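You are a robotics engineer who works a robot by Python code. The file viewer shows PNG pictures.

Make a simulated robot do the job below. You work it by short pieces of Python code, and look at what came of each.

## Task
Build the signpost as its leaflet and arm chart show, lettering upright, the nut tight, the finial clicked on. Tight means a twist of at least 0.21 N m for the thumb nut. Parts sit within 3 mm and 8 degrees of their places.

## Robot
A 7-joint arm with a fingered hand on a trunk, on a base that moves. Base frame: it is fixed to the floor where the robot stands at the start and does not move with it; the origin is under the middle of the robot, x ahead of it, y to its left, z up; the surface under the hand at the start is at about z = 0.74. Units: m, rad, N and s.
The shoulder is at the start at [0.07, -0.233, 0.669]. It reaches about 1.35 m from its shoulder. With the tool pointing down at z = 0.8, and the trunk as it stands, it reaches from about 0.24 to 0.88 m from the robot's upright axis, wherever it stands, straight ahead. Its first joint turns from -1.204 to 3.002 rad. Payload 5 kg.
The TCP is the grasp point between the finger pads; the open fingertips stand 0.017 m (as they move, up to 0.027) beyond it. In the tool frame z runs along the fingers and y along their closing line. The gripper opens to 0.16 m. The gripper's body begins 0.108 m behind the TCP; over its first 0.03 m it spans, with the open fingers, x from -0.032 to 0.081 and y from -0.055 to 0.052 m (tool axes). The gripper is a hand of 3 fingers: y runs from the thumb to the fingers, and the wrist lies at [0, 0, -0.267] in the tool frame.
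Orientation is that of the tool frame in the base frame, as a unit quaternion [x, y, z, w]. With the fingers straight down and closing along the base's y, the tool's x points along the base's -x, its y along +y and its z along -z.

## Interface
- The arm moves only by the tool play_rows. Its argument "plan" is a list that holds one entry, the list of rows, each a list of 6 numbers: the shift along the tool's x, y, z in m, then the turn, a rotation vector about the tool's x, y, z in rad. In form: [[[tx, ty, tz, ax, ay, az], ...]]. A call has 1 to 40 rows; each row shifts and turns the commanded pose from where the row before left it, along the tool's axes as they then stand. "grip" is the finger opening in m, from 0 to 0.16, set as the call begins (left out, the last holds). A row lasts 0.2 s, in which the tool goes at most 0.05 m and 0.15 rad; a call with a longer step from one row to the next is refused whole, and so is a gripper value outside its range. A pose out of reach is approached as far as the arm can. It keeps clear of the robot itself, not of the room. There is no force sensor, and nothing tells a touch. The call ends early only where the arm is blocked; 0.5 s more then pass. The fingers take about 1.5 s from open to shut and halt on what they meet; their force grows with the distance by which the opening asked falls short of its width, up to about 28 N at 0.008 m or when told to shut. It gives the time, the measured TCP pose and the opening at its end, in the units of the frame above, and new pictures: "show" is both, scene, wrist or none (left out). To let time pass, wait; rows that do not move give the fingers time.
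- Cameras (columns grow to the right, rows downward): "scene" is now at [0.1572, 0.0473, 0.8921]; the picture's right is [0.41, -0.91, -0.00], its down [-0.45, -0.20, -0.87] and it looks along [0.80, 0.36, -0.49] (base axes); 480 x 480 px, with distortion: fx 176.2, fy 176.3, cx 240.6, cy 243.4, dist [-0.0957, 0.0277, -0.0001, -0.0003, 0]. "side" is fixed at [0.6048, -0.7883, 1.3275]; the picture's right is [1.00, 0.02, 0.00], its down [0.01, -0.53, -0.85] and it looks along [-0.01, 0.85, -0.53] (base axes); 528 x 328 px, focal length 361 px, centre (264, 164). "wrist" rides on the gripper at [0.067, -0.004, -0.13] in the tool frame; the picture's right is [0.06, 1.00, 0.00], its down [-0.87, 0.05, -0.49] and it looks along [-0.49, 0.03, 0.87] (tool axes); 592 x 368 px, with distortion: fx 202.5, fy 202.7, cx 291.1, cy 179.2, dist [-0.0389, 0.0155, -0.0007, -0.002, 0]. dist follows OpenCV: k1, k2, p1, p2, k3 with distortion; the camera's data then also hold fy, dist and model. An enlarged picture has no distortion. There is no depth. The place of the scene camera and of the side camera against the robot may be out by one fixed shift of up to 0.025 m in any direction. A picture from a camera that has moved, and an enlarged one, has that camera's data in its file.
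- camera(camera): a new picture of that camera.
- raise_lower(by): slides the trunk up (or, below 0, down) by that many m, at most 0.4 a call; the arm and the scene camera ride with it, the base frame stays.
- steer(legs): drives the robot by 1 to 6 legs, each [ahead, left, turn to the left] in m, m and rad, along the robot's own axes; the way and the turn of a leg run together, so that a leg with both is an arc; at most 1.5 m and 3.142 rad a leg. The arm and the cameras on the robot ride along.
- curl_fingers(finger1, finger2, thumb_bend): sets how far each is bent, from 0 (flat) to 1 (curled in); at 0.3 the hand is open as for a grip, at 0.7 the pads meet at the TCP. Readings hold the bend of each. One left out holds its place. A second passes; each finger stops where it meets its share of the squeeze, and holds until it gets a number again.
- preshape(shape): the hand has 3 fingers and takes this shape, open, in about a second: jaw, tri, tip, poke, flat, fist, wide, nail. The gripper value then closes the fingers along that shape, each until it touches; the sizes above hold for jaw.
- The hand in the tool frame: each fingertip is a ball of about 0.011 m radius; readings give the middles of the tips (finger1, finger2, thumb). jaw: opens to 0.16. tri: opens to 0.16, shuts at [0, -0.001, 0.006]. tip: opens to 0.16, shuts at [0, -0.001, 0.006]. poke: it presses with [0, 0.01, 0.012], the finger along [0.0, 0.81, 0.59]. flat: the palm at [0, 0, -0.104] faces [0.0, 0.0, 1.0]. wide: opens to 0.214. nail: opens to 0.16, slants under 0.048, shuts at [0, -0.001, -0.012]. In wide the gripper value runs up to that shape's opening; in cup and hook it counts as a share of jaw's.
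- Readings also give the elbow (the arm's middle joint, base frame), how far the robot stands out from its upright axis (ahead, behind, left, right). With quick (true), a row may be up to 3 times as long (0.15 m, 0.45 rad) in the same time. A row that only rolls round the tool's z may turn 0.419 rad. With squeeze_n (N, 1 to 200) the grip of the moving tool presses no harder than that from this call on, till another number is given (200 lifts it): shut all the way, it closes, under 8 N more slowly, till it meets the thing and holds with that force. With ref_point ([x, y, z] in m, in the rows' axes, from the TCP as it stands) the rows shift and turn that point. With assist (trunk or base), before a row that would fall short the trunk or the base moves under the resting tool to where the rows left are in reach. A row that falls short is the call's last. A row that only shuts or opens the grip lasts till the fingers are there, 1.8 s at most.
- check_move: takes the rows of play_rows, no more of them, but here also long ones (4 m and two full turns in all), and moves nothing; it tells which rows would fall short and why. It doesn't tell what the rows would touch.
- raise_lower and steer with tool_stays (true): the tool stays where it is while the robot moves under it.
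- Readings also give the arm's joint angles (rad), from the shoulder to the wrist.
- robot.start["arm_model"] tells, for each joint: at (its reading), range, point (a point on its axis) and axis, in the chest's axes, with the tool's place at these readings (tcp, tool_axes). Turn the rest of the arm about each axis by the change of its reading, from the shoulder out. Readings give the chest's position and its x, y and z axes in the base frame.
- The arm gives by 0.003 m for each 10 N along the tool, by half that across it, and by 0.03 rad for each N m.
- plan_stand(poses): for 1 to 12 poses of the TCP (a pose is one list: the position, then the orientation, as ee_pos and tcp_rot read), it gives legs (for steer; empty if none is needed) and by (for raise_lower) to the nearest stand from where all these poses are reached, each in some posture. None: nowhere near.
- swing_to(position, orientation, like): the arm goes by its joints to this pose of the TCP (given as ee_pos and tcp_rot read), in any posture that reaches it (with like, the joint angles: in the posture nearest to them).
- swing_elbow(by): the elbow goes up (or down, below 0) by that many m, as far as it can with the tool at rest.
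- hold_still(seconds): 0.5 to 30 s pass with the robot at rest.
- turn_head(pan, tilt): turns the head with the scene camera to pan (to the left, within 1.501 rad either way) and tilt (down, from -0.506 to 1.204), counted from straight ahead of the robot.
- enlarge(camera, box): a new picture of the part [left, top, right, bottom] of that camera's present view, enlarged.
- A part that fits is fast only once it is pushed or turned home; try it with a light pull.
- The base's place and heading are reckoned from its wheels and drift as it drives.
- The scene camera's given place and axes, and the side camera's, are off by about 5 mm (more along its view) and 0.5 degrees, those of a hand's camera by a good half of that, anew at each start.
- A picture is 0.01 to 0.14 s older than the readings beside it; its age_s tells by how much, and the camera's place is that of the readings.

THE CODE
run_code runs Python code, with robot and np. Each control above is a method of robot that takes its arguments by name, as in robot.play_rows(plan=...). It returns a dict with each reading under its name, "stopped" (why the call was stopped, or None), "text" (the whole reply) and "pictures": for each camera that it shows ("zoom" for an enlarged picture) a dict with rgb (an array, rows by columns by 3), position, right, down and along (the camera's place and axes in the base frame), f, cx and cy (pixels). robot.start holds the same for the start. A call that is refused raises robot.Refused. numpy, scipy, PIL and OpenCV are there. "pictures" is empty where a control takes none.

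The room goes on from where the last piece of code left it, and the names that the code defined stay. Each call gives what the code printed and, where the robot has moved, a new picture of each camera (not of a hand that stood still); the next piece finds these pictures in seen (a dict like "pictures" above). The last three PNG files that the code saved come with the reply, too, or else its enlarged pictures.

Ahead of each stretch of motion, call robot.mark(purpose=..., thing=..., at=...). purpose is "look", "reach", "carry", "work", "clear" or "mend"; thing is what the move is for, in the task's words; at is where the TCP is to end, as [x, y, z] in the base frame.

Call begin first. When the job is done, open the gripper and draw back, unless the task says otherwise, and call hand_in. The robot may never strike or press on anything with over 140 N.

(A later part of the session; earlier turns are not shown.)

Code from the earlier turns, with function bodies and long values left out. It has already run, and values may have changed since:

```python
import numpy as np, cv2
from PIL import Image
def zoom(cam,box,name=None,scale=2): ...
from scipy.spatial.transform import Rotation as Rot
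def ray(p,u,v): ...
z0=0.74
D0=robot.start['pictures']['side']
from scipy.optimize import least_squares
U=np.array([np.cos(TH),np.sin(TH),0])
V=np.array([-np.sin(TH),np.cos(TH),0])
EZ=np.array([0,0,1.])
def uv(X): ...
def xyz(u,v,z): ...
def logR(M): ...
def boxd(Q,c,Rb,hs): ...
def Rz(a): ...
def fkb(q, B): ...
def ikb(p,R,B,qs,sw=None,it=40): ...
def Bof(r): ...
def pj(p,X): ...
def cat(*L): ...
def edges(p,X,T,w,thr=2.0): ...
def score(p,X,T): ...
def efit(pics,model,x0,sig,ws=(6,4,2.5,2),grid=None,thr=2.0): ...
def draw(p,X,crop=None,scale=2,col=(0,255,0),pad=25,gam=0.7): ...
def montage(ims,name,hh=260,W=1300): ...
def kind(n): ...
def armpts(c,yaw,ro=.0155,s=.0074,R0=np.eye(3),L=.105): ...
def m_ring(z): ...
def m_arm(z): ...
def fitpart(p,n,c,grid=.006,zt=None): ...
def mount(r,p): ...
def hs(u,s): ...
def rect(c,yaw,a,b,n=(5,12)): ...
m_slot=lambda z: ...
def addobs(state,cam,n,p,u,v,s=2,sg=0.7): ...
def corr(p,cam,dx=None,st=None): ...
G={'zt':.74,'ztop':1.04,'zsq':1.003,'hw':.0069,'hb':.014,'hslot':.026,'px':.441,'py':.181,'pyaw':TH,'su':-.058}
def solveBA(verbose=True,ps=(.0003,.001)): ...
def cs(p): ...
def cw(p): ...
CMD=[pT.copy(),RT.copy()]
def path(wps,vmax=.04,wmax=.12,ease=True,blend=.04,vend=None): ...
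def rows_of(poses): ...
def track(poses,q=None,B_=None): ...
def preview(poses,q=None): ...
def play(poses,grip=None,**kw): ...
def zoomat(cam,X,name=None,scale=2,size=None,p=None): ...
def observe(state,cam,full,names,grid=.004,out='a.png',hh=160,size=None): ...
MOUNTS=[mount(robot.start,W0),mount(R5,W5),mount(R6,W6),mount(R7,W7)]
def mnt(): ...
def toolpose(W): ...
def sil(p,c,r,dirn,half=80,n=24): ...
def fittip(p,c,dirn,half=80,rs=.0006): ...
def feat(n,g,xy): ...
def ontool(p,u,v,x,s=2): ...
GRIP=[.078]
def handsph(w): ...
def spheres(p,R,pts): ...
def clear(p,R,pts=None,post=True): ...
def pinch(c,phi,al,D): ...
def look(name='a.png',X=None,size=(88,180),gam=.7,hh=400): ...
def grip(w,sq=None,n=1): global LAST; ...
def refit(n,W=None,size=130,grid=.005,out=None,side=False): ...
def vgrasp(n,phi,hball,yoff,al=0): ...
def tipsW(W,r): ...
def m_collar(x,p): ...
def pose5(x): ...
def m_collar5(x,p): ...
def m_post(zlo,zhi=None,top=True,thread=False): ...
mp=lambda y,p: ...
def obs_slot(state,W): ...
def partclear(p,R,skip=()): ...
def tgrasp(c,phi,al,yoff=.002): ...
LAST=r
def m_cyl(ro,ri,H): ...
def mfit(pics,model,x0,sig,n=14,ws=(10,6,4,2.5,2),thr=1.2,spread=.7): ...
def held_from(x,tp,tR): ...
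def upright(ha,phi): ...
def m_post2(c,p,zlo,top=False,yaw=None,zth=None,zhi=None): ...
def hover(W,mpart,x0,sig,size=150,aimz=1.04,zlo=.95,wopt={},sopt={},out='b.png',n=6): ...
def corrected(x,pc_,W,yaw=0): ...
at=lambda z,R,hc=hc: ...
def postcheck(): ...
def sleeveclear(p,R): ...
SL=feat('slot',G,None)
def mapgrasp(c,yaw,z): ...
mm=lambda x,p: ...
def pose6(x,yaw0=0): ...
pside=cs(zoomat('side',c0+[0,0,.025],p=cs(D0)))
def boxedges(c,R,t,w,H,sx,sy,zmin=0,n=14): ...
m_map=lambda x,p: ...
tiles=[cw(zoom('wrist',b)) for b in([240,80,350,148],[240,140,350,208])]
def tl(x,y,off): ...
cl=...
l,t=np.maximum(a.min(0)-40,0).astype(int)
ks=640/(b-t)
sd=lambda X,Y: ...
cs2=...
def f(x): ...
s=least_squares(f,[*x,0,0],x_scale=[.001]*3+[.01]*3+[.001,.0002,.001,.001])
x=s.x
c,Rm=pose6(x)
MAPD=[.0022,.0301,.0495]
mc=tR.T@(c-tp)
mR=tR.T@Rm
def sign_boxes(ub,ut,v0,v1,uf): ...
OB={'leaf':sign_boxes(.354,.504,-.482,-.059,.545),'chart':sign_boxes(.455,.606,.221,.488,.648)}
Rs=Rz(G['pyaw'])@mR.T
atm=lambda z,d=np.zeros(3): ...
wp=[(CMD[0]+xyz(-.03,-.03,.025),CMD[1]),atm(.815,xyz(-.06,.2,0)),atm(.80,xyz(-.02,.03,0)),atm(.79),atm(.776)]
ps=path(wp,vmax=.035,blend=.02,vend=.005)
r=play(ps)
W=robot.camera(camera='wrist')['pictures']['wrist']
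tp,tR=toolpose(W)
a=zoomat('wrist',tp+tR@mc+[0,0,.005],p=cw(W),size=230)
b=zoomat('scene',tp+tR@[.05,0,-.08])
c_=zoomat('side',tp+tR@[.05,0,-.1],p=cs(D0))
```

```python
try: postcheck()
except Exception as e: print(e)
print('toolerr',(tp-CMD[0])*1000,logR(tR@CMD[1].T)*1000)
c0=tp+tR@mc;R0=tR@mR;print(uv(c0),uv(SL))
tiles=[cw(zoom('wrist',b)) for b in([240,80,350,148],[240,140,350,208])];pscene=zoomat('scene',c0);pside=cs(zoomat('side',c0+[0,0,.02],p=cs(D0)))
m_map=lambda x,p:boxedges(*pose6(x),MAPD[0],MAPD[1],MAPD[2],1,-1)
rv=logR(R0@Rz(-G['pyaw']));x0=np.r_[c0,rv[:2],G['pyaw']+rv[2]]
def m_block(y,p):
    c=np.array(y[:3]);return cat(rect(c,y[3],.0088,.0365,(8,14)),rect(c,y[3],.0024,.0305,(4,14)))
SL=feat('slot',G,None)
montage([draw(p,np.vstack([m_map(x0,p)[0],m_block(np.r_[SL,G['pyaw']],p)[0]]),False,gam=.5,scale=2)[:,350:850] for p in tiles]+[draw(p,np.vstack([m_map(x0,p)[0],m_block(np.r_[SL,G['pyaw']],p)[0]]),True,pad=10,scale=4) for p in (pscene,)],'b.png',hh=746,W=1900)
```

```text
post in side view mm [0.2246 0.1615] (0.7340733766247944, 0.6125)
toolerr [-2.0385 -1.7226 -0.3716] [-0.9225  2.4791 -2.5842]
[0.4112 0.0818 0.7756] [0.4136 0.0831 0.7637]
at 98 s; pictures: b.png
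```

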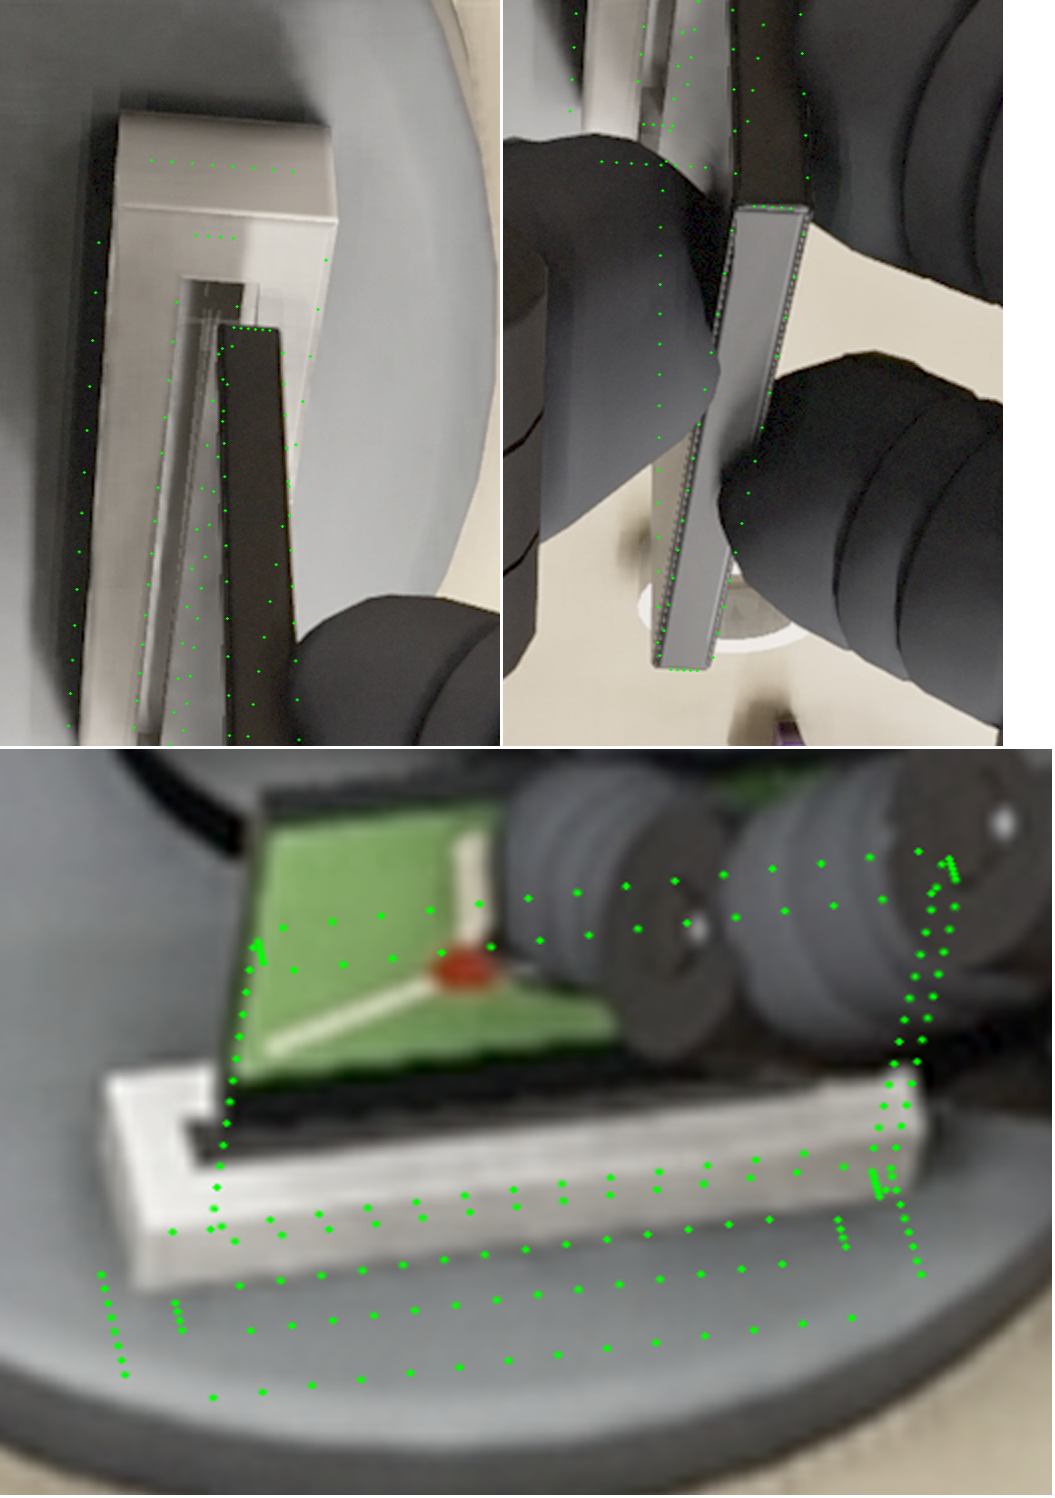

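```python
XX=np.vstack([m_map(x0,pscene)[0],m_block(np.r_[SL,G['pyaw']],pscene)[0]]);a=(pj(pscene,XX)+.5)*4-.5;l,t=np.maximum(a.min(0)-40,0).astype(int);rr,b=(a.max(0)+40).astype(int);ks=746/(b-t)
sc=lambda X,Y:np.array([(X/ks+l+.5)/4-.5,((Y-749)/ks+t+.5)/4-.5])
tl=lambda X,Y,i:np.array([(X-503*i+350+.5)/2-.5,(Y+.5)/2-.5])
OB_=[(tiles[0],tl(118,205,0),'b',(1,-1,0),1),(tiles[0],tl(337,220,0),'b',(-1,-1,0),1),(tiles[0],tl(121,112,0),'b',(1,-1,-1),1.5),(tiles[0],tl(329,127,0),'b',(-1,-1,-1),1.5),
(tiles[0],tl(182,277,0),'s',(1,-1,0),1),(tiles[0],tl(259,284,0),'s',(-1,-1,0),1),
(tiles[0],tl(218,324,0),'m',(1,-1,0),.7),(tiles[0],tl(279,328,0),'m',(-1,-1,0),.7),(tiles[1],tl(735,206,1),'m',(1,-1,1),.7),(tiles[1],tl(810,208,1),'m',(-1,-1,1),.7),(tiles[1],tl(653,666,1),'m',(1,1,1),.7),(tiles[1],tl(711,668,1),'m',(-1,1,1),.7),
(pscene,sc(106,1076),'b',(1,1,0),.6),(pscene,sc(143,1230),'b',(-1,1,0),.6),(pscene,sc(136,1290),'b',(-1,1,-1),.7),(pscene,sc(927,1122),'b',(-1,-1,0),.8),(pscene,sc(915,1190),'b',(-1,-1,-1),.8),(pscene,sc(262,790),'m',(1,1,1),.8),(pscene,sc(215,1118),'m',(-1,1,0),.8)]
LN=[(tiles[0],tl(80,740,0)),(tiles[0],tl(99,470,0))]
def unp(y): return y[:6],y[6:9],y[9],y[10:13],y[13:15],y[15:17]
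y0=np.r_[x0,SL+[0,.003,.001],G['pyaw'],.0088,.0365,.011,.003,.0312,0,0];ysg=np.r_[.001,.001,.0015,.015,.01,.01,.004,.004,.002,.01,.0002,.0002,.001,.0005,.0005,.03,.03]
def f(z):
    y=y0+z*ysg;xm,cb,yb,D,Sd,sh=unp(y);c,R=pose6(xm);Rb=Rz(yb);o=[]
    for p,px,k,s,sg in OB_:
        X=c+R@(np.array(s)*MAPD) if k=='m' else cb+Rb@(np.array(s)*(D if k=='b' else np.r_[Sd,0]))
        if p is pscene:X=X+sh[0]*p['right']+sh[1]*p['down']
        o.append((pj(p,X)[0]-px)/sg)
    for p,px in LN:
        A=pj(p,np.array([cb+Rb@[D[0],-D[1],0],cb+Rb@[D[0],D[1],0]]));d=A[1]-A[0];d/=np.linalg.norm(d);o.append([d[0]*(px-A[0])[1]-d[1]*(px-A[0])[0]])
    return np.r_[np.concatenate(o),z]
s=least_squares(f,np.zeros(17),loss='soft_l1');y=y0+s.x*ysg;xm,cb,yb,D,Sd,sh=unp(y);print(np.round(s.fun,1))
print('map',uv(xm[:3]),np.degrees(uv(np.r_[xm[3:5],0])[:2]),np.degrees(xm[5]),'block',uv(cb),np.degrees(yb),D,Sd,sh);print('map-slot uv mm',uv(xm[:3]-cb)*1000)
C=np.linalg.inv(s.jac.T@s.jac)*np.outer(ysg,ysg);J=np.zeros((3,17));J[:,:3]=np.array([U,V,EZ]);J[:,6:9]=-np.array([U,V,EZ]);print('sd',np.sqrt(np.diag(J@C@J.T))*1000)
Image.fromarray(np.zeros((8,8,3),np.uint8)).save('a.png')
```

```text
[-0.2 -0.5  0.1  0.4 -0.5 -0.1  0.5  0.6 -0.3  0.1 -0.2 -0.5  0.4 -0.1 -0.5  0.3  0.8 -0.8 -0.9  0.6  2.3  0.1 -1.5 -0.  -0.5 -0.4 -0.5 -0.8 -0.8  0.6  1.3
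  0.4  0.6  0.6 -0.2 -2.1  1.2  1.7  0.4  0.2  0.3 -0.1 -0.1 -0.2 -0.6 -0.2 -0.1 -0.7  2.   0.1 -3.6 -0.9  0.5 -0.2 -1.3  0.  -0.4]
map [0.4115 0.0816 0.7755] [-0.2517 -0.1569] 11.382625504929706 block [0.4132 0.0834 0.7686] 11.700734764906663 [0.0081 0.0363 0.0115] [0.0029 0.0306] [ 0.0006 -0.0134]
map-slot uv mm [-1.6986 -1.8115  6.8803]
sd [0.1995 0.5962 0.9561]
at 98 s; pictures: a.png
```

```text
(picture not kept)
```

```python
for zs_,wsg in((.002,.001),(.0007,.001)):
    y0[8]=.766;ysg[8]=zs_;ysg[10]=wsg
    s=least_squares(f,np.zeros(17),loss='soft_l1');y=y0+s.x*ysg;xm,cb,yb,D,Sd,sh=unp(y);print(round(s.cost,1))
    print('map',uv(xm[:3]),np.degrees(uv(np.r_[xm[3:5],0])[:2]),np.degrees(xm[5]),'block',uv(cb),np.degrees(yb),D,Sd,sh);print('map-slot uv mm',uv(xm[:3]-cb)*1000)
Image.fromarray(np.zeros((8,8,3),np.uint8)).save('a.png')
```

```text
12.0
map [0.4115 0.0816 0.7755] [-0.2515 -0.1568] 11.38123362611025 block [0.4132 0.0832 0.7689] 11.671702686648363 [0.008  0.0364 0.0115] [0.0029 0.0306] [ 0.0004 -0.0132]
map-slot uv mm [-1.7386 -1.666   6.624 ]
14.1
map [0.4115 0.0816 0.7755] [-0.2525 -0.1565] 11.385456180421972 block [0.4132 0.0837 0.768 ] 11.67390697458255 [0.0081 0.0363 0.0115] [0.0029 0.0305] [ 0.0008 -0.0138]
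map-slot uv mm [-1.6704 -2.1404  7.4891]
at 98 s; pictures: a.png
```

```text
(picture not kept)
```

```python
G['hslot']=.0285;G['hb']=.0165
def nudge(d=np.zeros(3),rv=np.zeros(3),about=None):
    R=Rot.from_rotvec(rv).as_matrix();a=CMD[0] if about is None else CMD[0]+CMD[1]@about
    return (a+R@(CMD[0]-a)+d,R@CMD[1])
c,R=pose6(xm);mc=tR.T@(c-tp);mR=tR.T@R
a1=nudge(xyz(.0012,.0013,-.003),np.radians(.25)*U+np.radians(.15)*V+np.radians(.3)*EZ,mc);a2=(a1[0]+xyz(.0005,.0005,-.003),a1[1])
r=play([a1,a2])
W=robot.camera(camera='wrist')['pictures']['wrist'];tp,tR=toolpose(W);print('toolerr',uv(tp-CMD[0])*1000)
tiles=[cw(zoom('wrist',b)) for b in([240,80,350,148],[240,140,350,208])];pscene=zoomat('scene',c0)
cc=pj(pscene,cb+sh[0]*pscene['right']+sh[1]*pscene['down'])[0].astype(int)
montage([draw(p,np.zeros((1,3)),False,gam=.5,scale=2)[:,350:850] for p in tiles]+[draw(pscene,np.zeros((1,3)),scale=8)[(cc[1]-45)*8:(cc[1]+25)*8,(cc[0]-50)*8:(cc[0]+50)*8]],'b.png',hh=746,W=2200)
```

```text
t 98.6 stopped None pos [0.3914, 0.1539, 0.818] uv [0.4148 0.0692 0.818 ] rot [0.766, -0.599, -0.192, -0.129] grip 0.0004
 q [ 1.607  0.988 -2.147  1.993 -0.714  0.115 -0.668] margin 0.42 J3 sw 66 chest [-0.2535, 0.2452, 1.3666] base [-0.2572, 0.2538, 0.214]
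 err mm [-0.1262  0.1876  0.2521] rot mrad [-3.6569 -2.0397  0.6343] tips [[0.0156, 0.0104, 0.0058], [-0.015, 0.0089, 0.0068], [0.0006, -0.0126, 0.0056]]
toolerr [ 0.1523 -0.7127  1.4292]
at 99 s; pictures: scene, wrist, side
```

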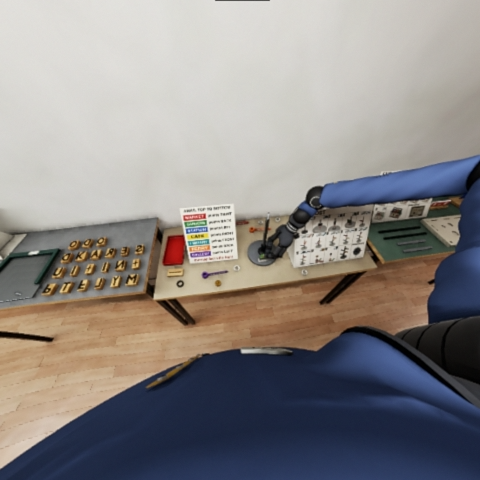

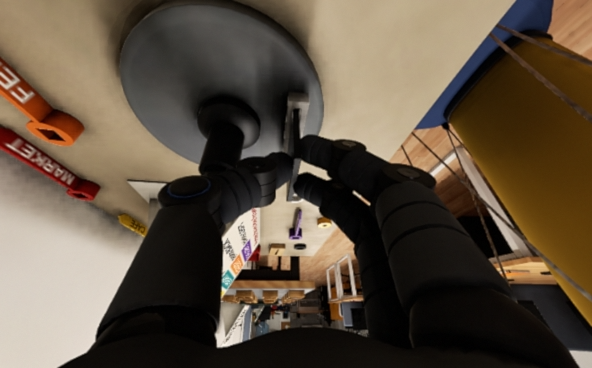

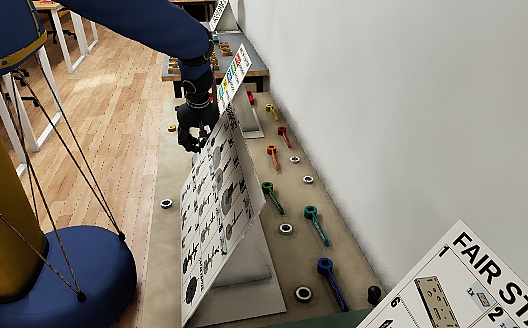

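```python
montage([draw(p,np.zeros((1,3)),False,gam=.5,scale=2)[:,350:850] for p in tiles],'a.png',hh=746,W=1100)
Image.fromarray(draw(pscene,np.zeros((1,3)),scale=8)[(cc[1]-45)*8:(cc[1]+25)*8,(cc[0]-50)*8:(cc[0]+50)*8]).save('c.png');print(cc)
```

```text
[230 224]
at 99 s; pictures: a.png, c.png
```

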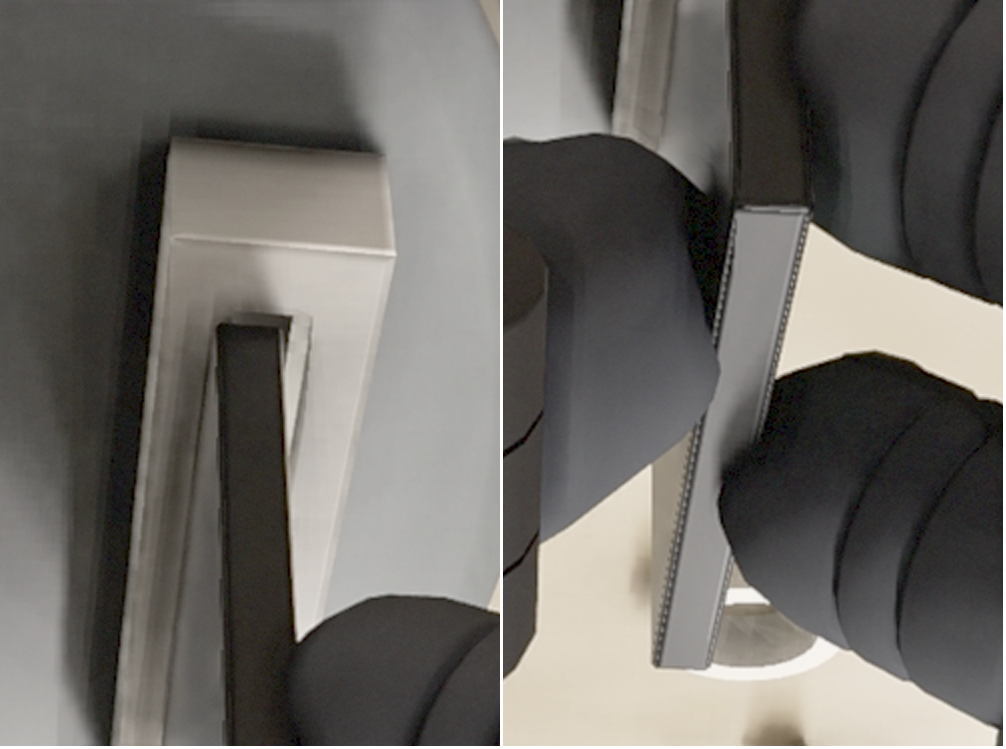

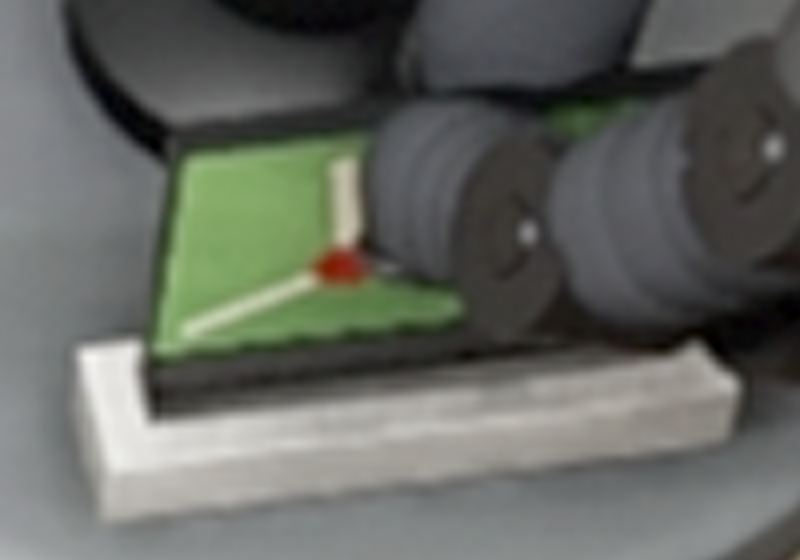

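```python
sc=lambda X,Y:np.array([(X+(cc[0]-50)*8+.5)/8-.5,(Y+(cc[1]-45)*8+.5)/8-.5])
OB_=[(tiles[0],tl(171,238,0),'b',(1,-1,0),1),(tiles[0],tl(396,254,0),'b',(-1,-1,0),1),(tiles[0],tl(170,138,0),'b',(1,-1,-1),1.5),(tiles[0],tl(385,155,0),'b',(-1,-1,-1),1.5),
(tiles[0],tl(312,317,0),'s',(-1,-1,0),1),
(tiles[0],tl(217,324,0),'m',(1,-1,0),.7),(tiles[0],tl(279,327,0),'m',(-1,-1,0),.7),(tiles[1],tl(735,206,1),'m',(1,-1,1),.7),(tiles[1],tl(810,208,1),'m',(-1,-1,1),.7),(tiles[1],tl(653,666,1),'m',(1,1,1),.7),(tiles[1],tl(711,668,1),'m',(-1,1,1),.7),
(pscene,sc(76,346),'b',(1,1,0),.5),(pscene,sc(104,471),'b',(-1,1,0),.5),(pscene,sc(101,521),'b',(-1,1,-1),.6),(pscene,sc(741,385),'b',(-1,-1,0),.6),(pscene,sc(733,437),'b',(-1,-1,-1),.6),(pscene,sc(168,130),'m',(1,1,1),.7),(pscene,sc(148,413),'m',(-1,1,0),1.5)]
LN=[(tiles[0],tl(113,740,0)),(tiles[0],tl(141,480,0))]
c0=tp+tR@mc;rv=logR(tR@mR@Rz(-G['pyaw']))
y0=np.r_[c0,rv[:2],G['pyaw']+rv[2],cb,G['pyaw'],.008,.0364,.0115,.0029,.0306,sh];ysg=np.r_[.0005,.0005,.0005,.005,.005,.005,.002,.002,.002,.01,.0001,.0001,.0005,.0001,.0001,.03,.03]
s=least_squares(f,np.zeros(17),loss='soft_l1');y=y0+s.x*ysg;xm,cb,yb,D,Sd,sh=unp(y);print(np.round(s.fun,1))
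print('map',uv(xm[:3]),np.degrees(uv(np.r_[xm[3:5],0])[:2]),np.degrees(xm[5]),'block',uv(cb),np.degrees(yb));print('map-slot uv mm',uv(xm[:3]-cb)*1000)
C=np.linalg.inv(s.jac.T@s.jac)*np.outer(ysg,ysg);print('sd',np.sqrt(np.diag(J@C@J.T))*1000)
Image.fromarray(np.zeros((8,8,3),np.uint8)).save('a.png')
```

```text
[-0.7 -1.6 -0.5  0.4 -0.2 -0.2  0.3  0.9 -0.2  0.1  0.8 -0.5 -0.8  0.5  0.8 -0.7 -0.9  0.6  2.6  0.  -1.1 -0.1 -0.3 -0.2 -0.1 -1.1 -1.1  0.4  2.2  0.9  0.9
  1.8 -0.2 -1.1 -0.7 -0.2  0.7  0.9  0.1 -0.2  0.1 -0.1 -0.1  0.1  0.8 -0.3  1.8 -0.5  0.1 -0.5  0.1  0.1  0.1 -0.   0.1]
map [0.4158 0.0837 0.7713] [-0.2176 -0.206 ] 11.898095432676008 block [0.4145 0.0829 0.7716] 11.34472839903587
map-slot uv mm [ 1.2846  0.8061 -0.3196]
sd [0.1926 0.4644 0.6546]
at 99 s; pictures: a.png
```

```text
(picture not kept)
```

```python
robot.mark(purpose='work',thing='map',at=[float(x) for x in CMD[0]+[0,0,-.01]])
p0,R0=CMD[0].copy(),CMD[1].copy();d=xyz(-.0014,-.0003,0)
r=play([(p0+d+[0,0,.001],R0),(p0+d+[0,0,.0005],R0),(p0+d+[0,0,-.0015],R0),(p0+d+[0,0,-.0035],R0)])
def maplook():
    global W,tp,tR,tiles,pscene
    W=robot.camera(camera='wrist')['pictures']['wrist'];tp,tR=toolpose(W);print('toolerr',uv(tp-CMD[0])*1000)
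    tiles=[cw(zoom('wrist',b)) for b in([240,80,350,148],[240,140,350,208])];pscene=zoomat('scene',c0);pside=zoomat('side',tp+tR@[.06,0,-.1],p=cs(D0))
    montage([draw(p,np.zeros((1,3)),False,gam=.5,scale=2)[:,350:850] for p in tiles],'a.png',hh=600,W=1100)
    montage([draw(pscene,np.zeros((1,3)),scale=6)[(cc[1]-45)*6:(cc[1]+25)*6,(cc[0]-50)*6:(cc[0]+50)*6],draw(pside,np.zeros((1,3)))],'c.png',hh=380)
maplook()
```

```text
t 99.7 stopped None pos [0.3895, 0.154, 0.8145] uv [0.413  0.0697 0.8145] rot [0.766, -0.6, -0.193, -0.129] grip 0.0004
 q [ 1.595  0.984 -2.149  1.986 -0.705  0.112 -0.674] margin 0.42 J3 sw 66 chest [-0.253, 0.2451, 1.3715] base [-0.2572, 0.2538, 0.214]
 err mm [-0.7192  0.8722  0.2521] rot mrad [-2.8435 -0.2474 -0.6374] tips [[0.0156, 0.0104, 0.0058], [-0.015, 0.0089, 0.0068], [0.0006, -0.0126, 0.0056]]
toolerr [-0.7255 -0.2444 -0.3685]
at 100 s; pictures: scene, wrist, side, a.png, c.png
```

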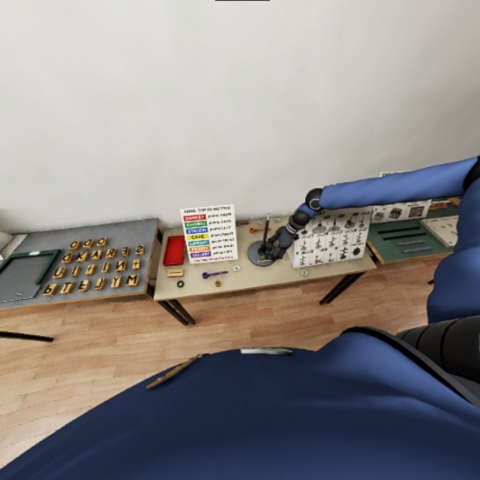

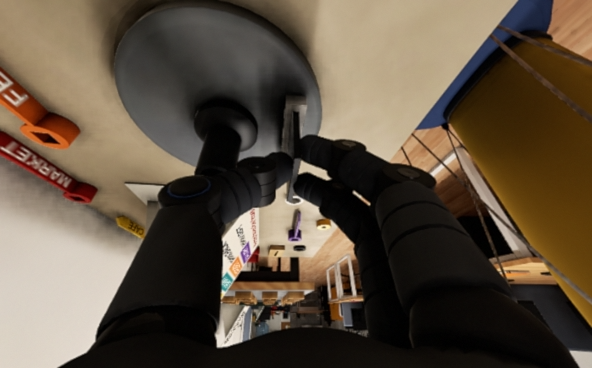

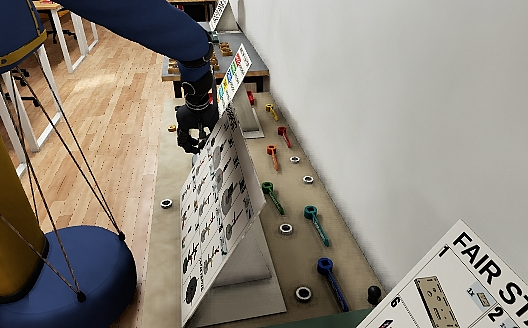

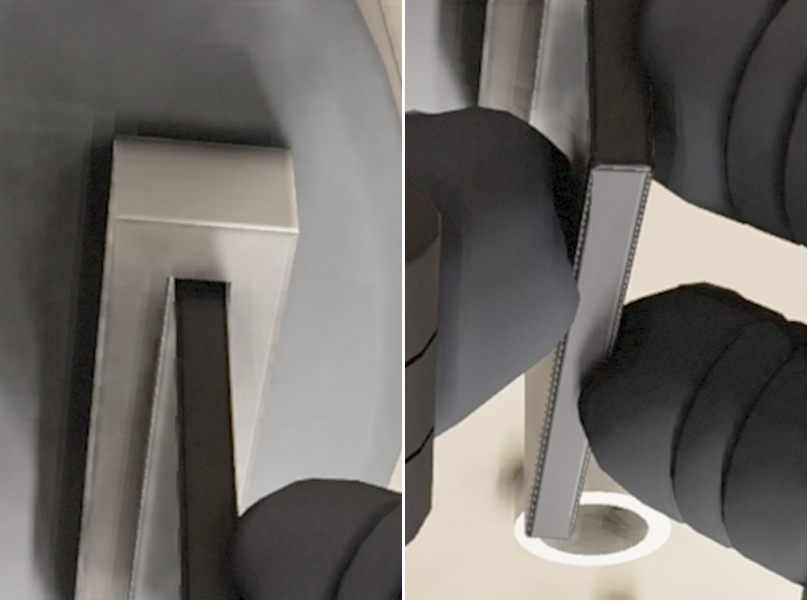

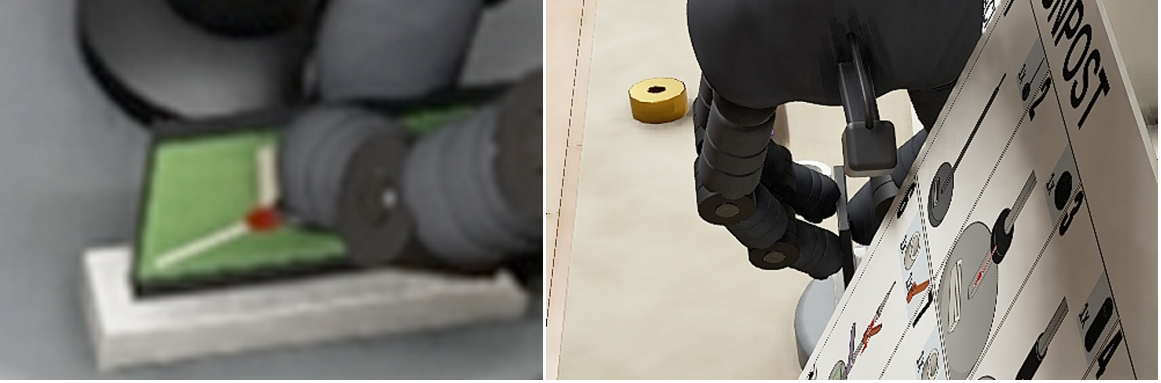

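```python
p0=CMD[0].copy()
r=play([(p0+[0,0,-d],R0) for d in(.003,.006,.0085)])
maplook()
```

```text
t 100.4 stopped None pos [0.3885, 0.1541, 0.8083] uv [0.412  0.07   0.8083] rot [0.766, -0.6, -0.192, -0.129] grip 0.0005
 q [ 1.583  0.981 -2.149  1.977 -0.698  0.106 -0.681] margin 0.42 J3 sw 66 chest [-0.2533, 0.2449, 1.3716] base [-0.2572, 0.2538, 0.214]
 err mm [-1.7192  0.9722  2.5521] rot mrad [-4.0425 -1.7787 -0.8973] tips [[0.0156, 0.0104, 0.0058], [-0.015, 0.0089, 0.0068], [0.0006, -0.0126, 0.0056]]
toolerr [-0.7245 -0.1476  1.5615]
at 100 s; pictures: scene, wrist, side, a.png, c.png
```

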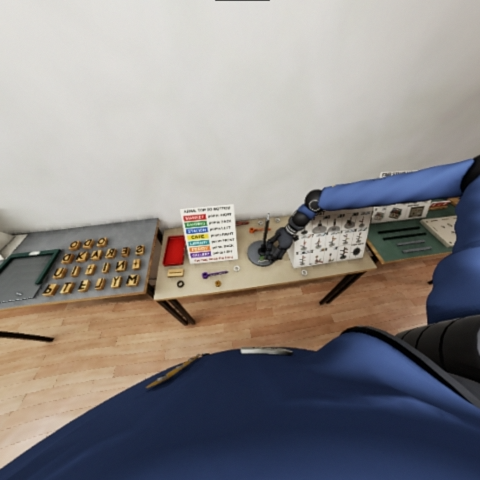

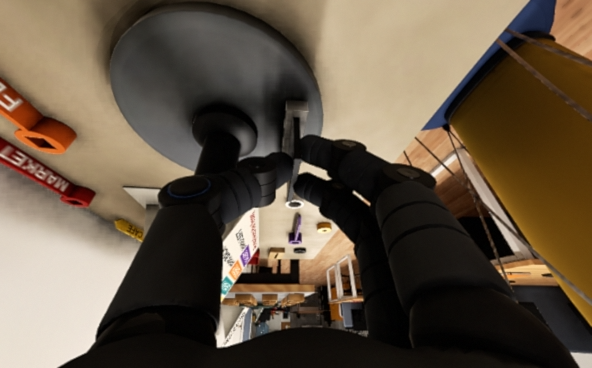

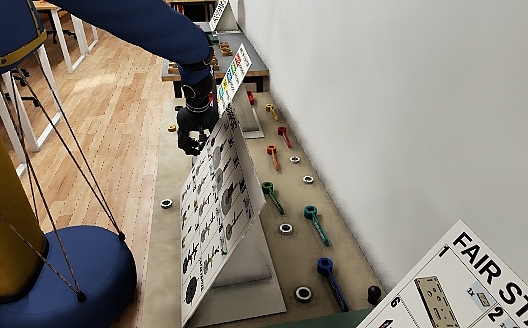

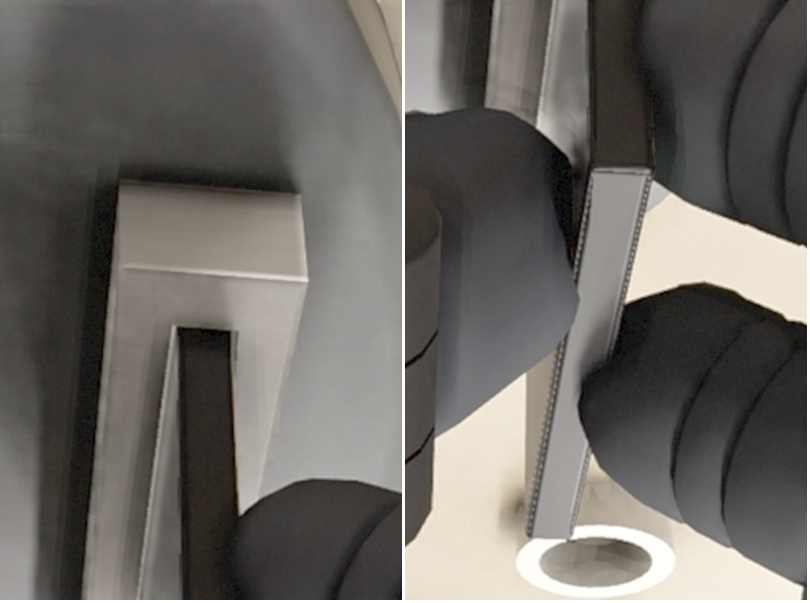

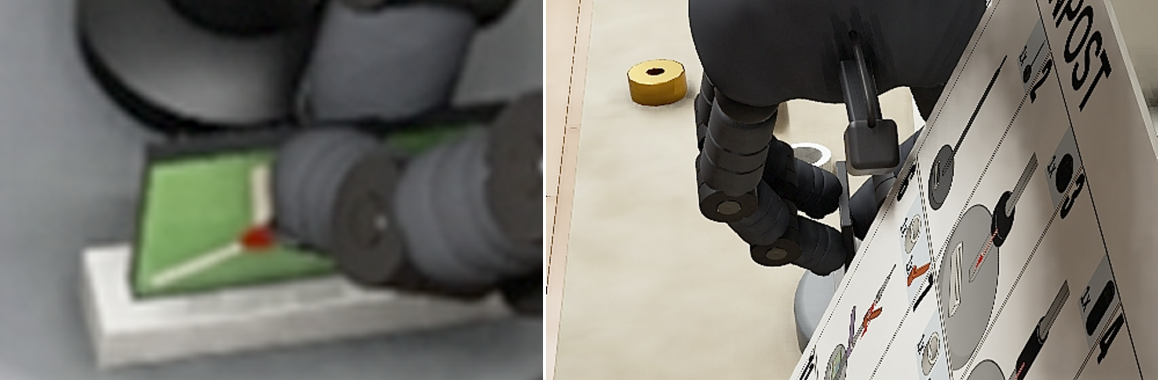

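```python
def exposed(ytop,ymouth):
    k=600/746;c=tp+tR@mc;R=tR@mR;out=[]
    for p,X,Y in((tiles[1],622-405,ytop),(tiles[0],205,ymouth)):
        o,d=ray(p,(X/k+350+.5)/2-.5,(Y/k+.5)/2-.5);o=R.T@(o-c);d=R.T@d;out.append((o+d*(-MAPD[1]-o[1])/d[1])[2])
    return out,out[0]-out[1]
print(exposed(168,328))
p0=CMD[0].copy()
r=play([(p0+[0,0,-d],R0) for d in(.0015,.003,.003)])
maplook()
```

```text
([np.float64(0.049645069134714434), np.float64(0.008955604121203942)], np.float64(0.04068946501351049))
t 101.1 stopped None pos [0.389, 0.1541, 0.808] uv [0.4125 0.0699 0.808 ] rot [0.766, -0.599, -0.193, -0.13] grip 0.0006
 q [ 1.581  0.981 -2.149  1.976 -0.696  0.11  -0.684] margin 0.42 J3 sw 66 chest [-0.2549, 0.2452, 1.3707] base [-0.2572, 0.2538, 0.214]
 err mm [-1.2192  0.9722  5.2521] rot mrad [-0.9253 -1.7061  0.5061] tips [[0.0156, 0.0104, 0.0058], [-0.015, 0.0089, 0.0068], [0.0008, -0.0108, 0.0046]]
toolerr [-0.2345 -0.2254  4.2261]
at 101 s; pictures: scene, wrist, side, a.png, c.png
```

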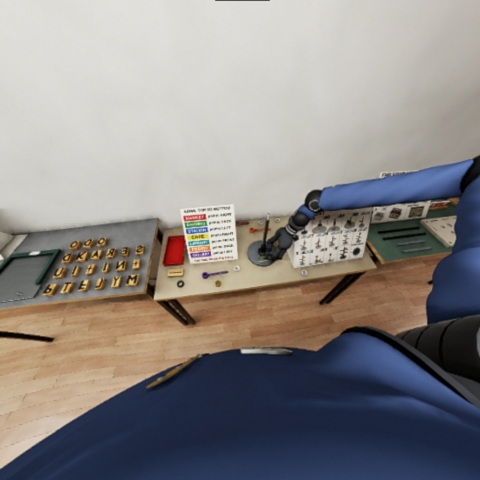

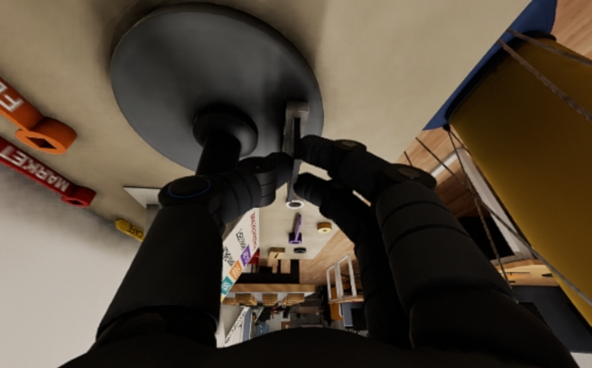

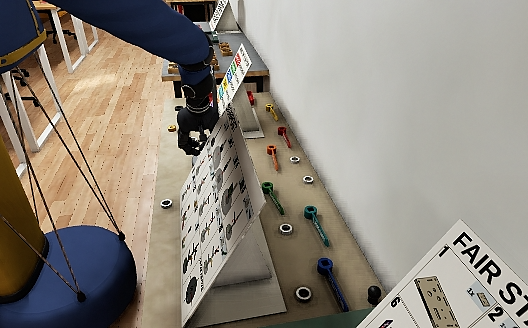

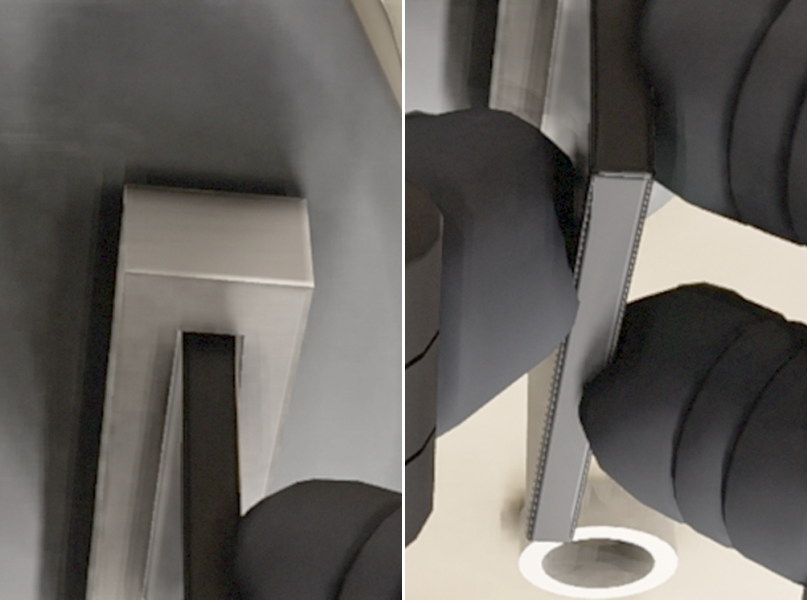

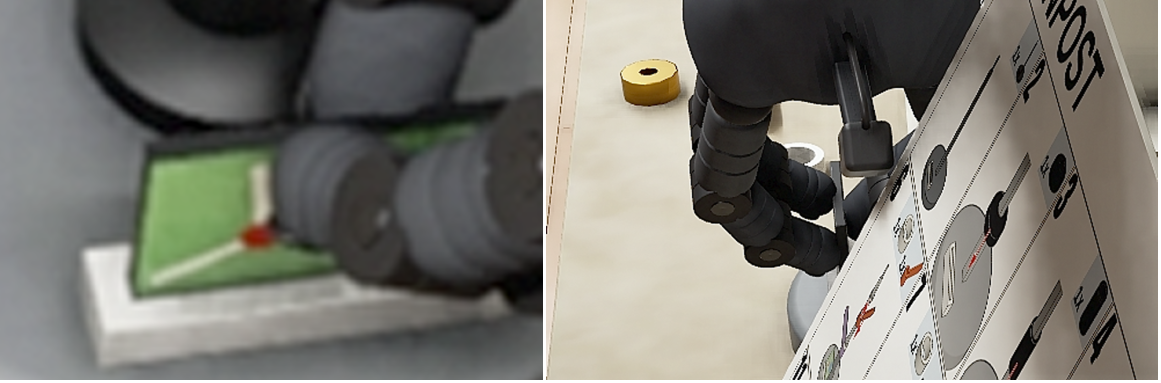

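```python
p0=CMD[0].copy()
r=play([(p0+[0,0,d],R0) for d in(.003,.006,.007)])
maplook()
```

```text
t 102.0 stopped None pos [0.3887, 0.1544, 0.8095] uv [0.4123 0.0702 0.8095] rot [0.766, -0.599, -0.194, -0.131] grip 0.0006
 q [ 1.585  0.984 -2.145  1.981 -0.702  0.108 -0.681] margin 0.42 J3 sw 66 chest [-0.2541, 0.2454, 1.3708] base [-0.2572, 0.2538, 0.214]
 err mm [-1.5192  1.2722 -0.2479] rot mrad [ 1.8046 -1.3728  0.3779] tips [[0.0156, 0.0104, 0.0058], [-0.0152, 0.0104, 0.0066], [-0.0001, -0.0119, 0.0049]]
toolerr [-0.3489 -1.0084  0.8323]
at 102 s; pictures: scene, wrist, side, a.png, c.png
```

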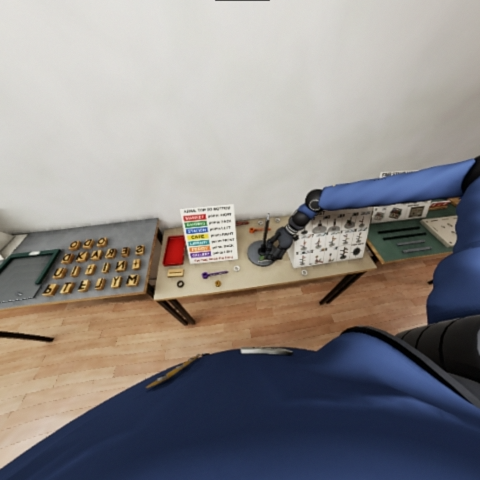

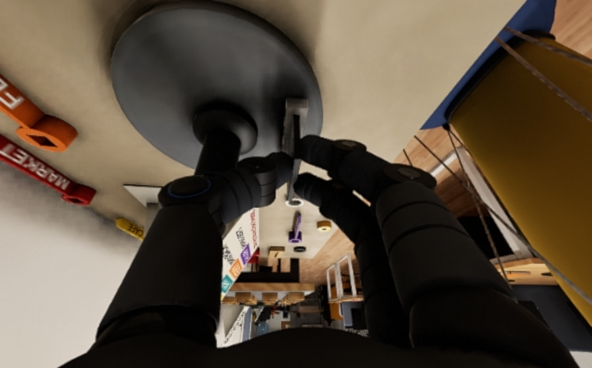

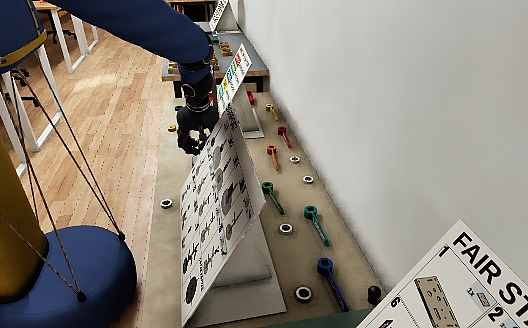

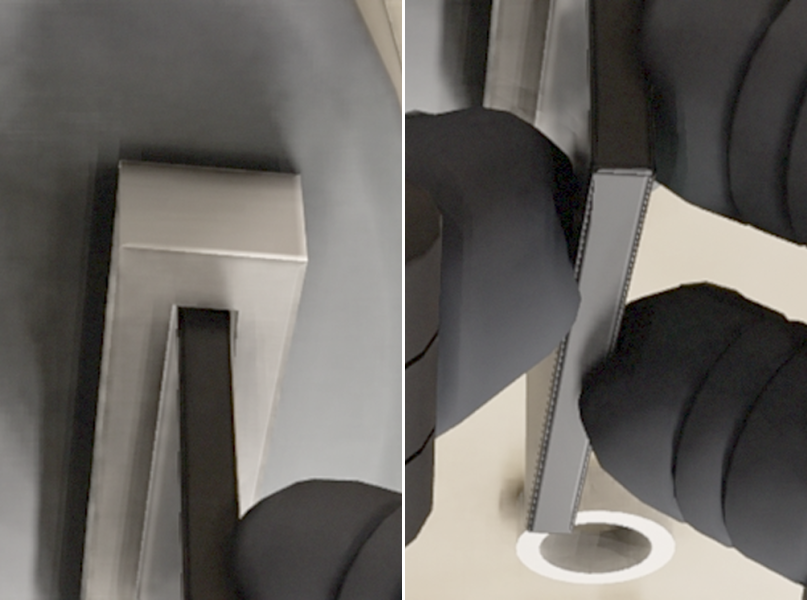

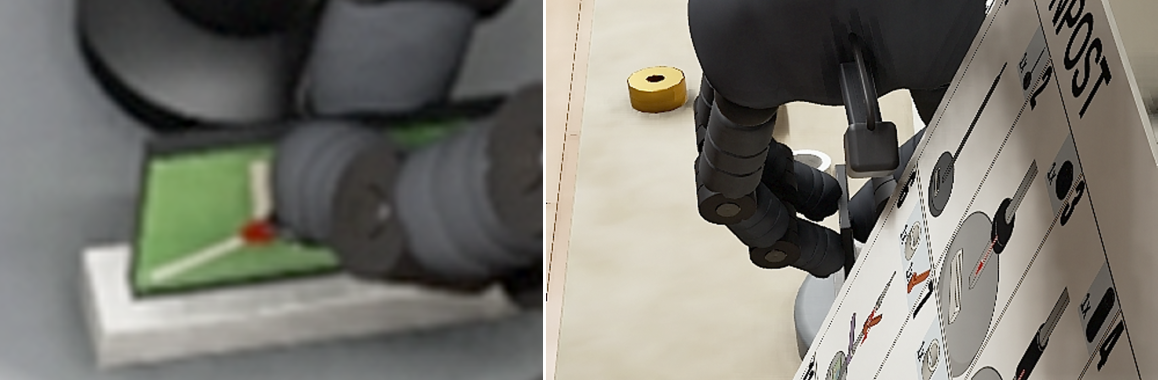

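```python
p0=CMD[0].copy()
r=play([(p0+[0,0,-d],R0) for d in(.004,.008,.0105,.0105)],squeeze_n=28)
maplook()
```

```text
t 102.9 stopped None pos [0.3894, 0.1543, 0.807] uv [0.413 0.07  0.807] rot [0.766, -0.599, -0.194, -0.13] grip 0.0009
 q [ 1.576  0.981 -2.143  1.97  -0.696  0.112 -0.688] margin 0.42 J3 sw 66 chest [-0.2555, 0.2458, 1.3714] base [-0.2572, 0.2538, 0.214]
 err mm [-0.8192  1.1722  7.7521] rot mrad [ 0.2735 -0.1744  0.7658] tips [[0.0148, 0.01, 0.0055], [-0.015, 0.0094, 0.0065], [-0.0003, -0.0107, 0.0041]]
toolerr [-0.9765  0.0659  6.6596]
at 103 s; pictures: scene, wrist, side, a.png, c.png
```

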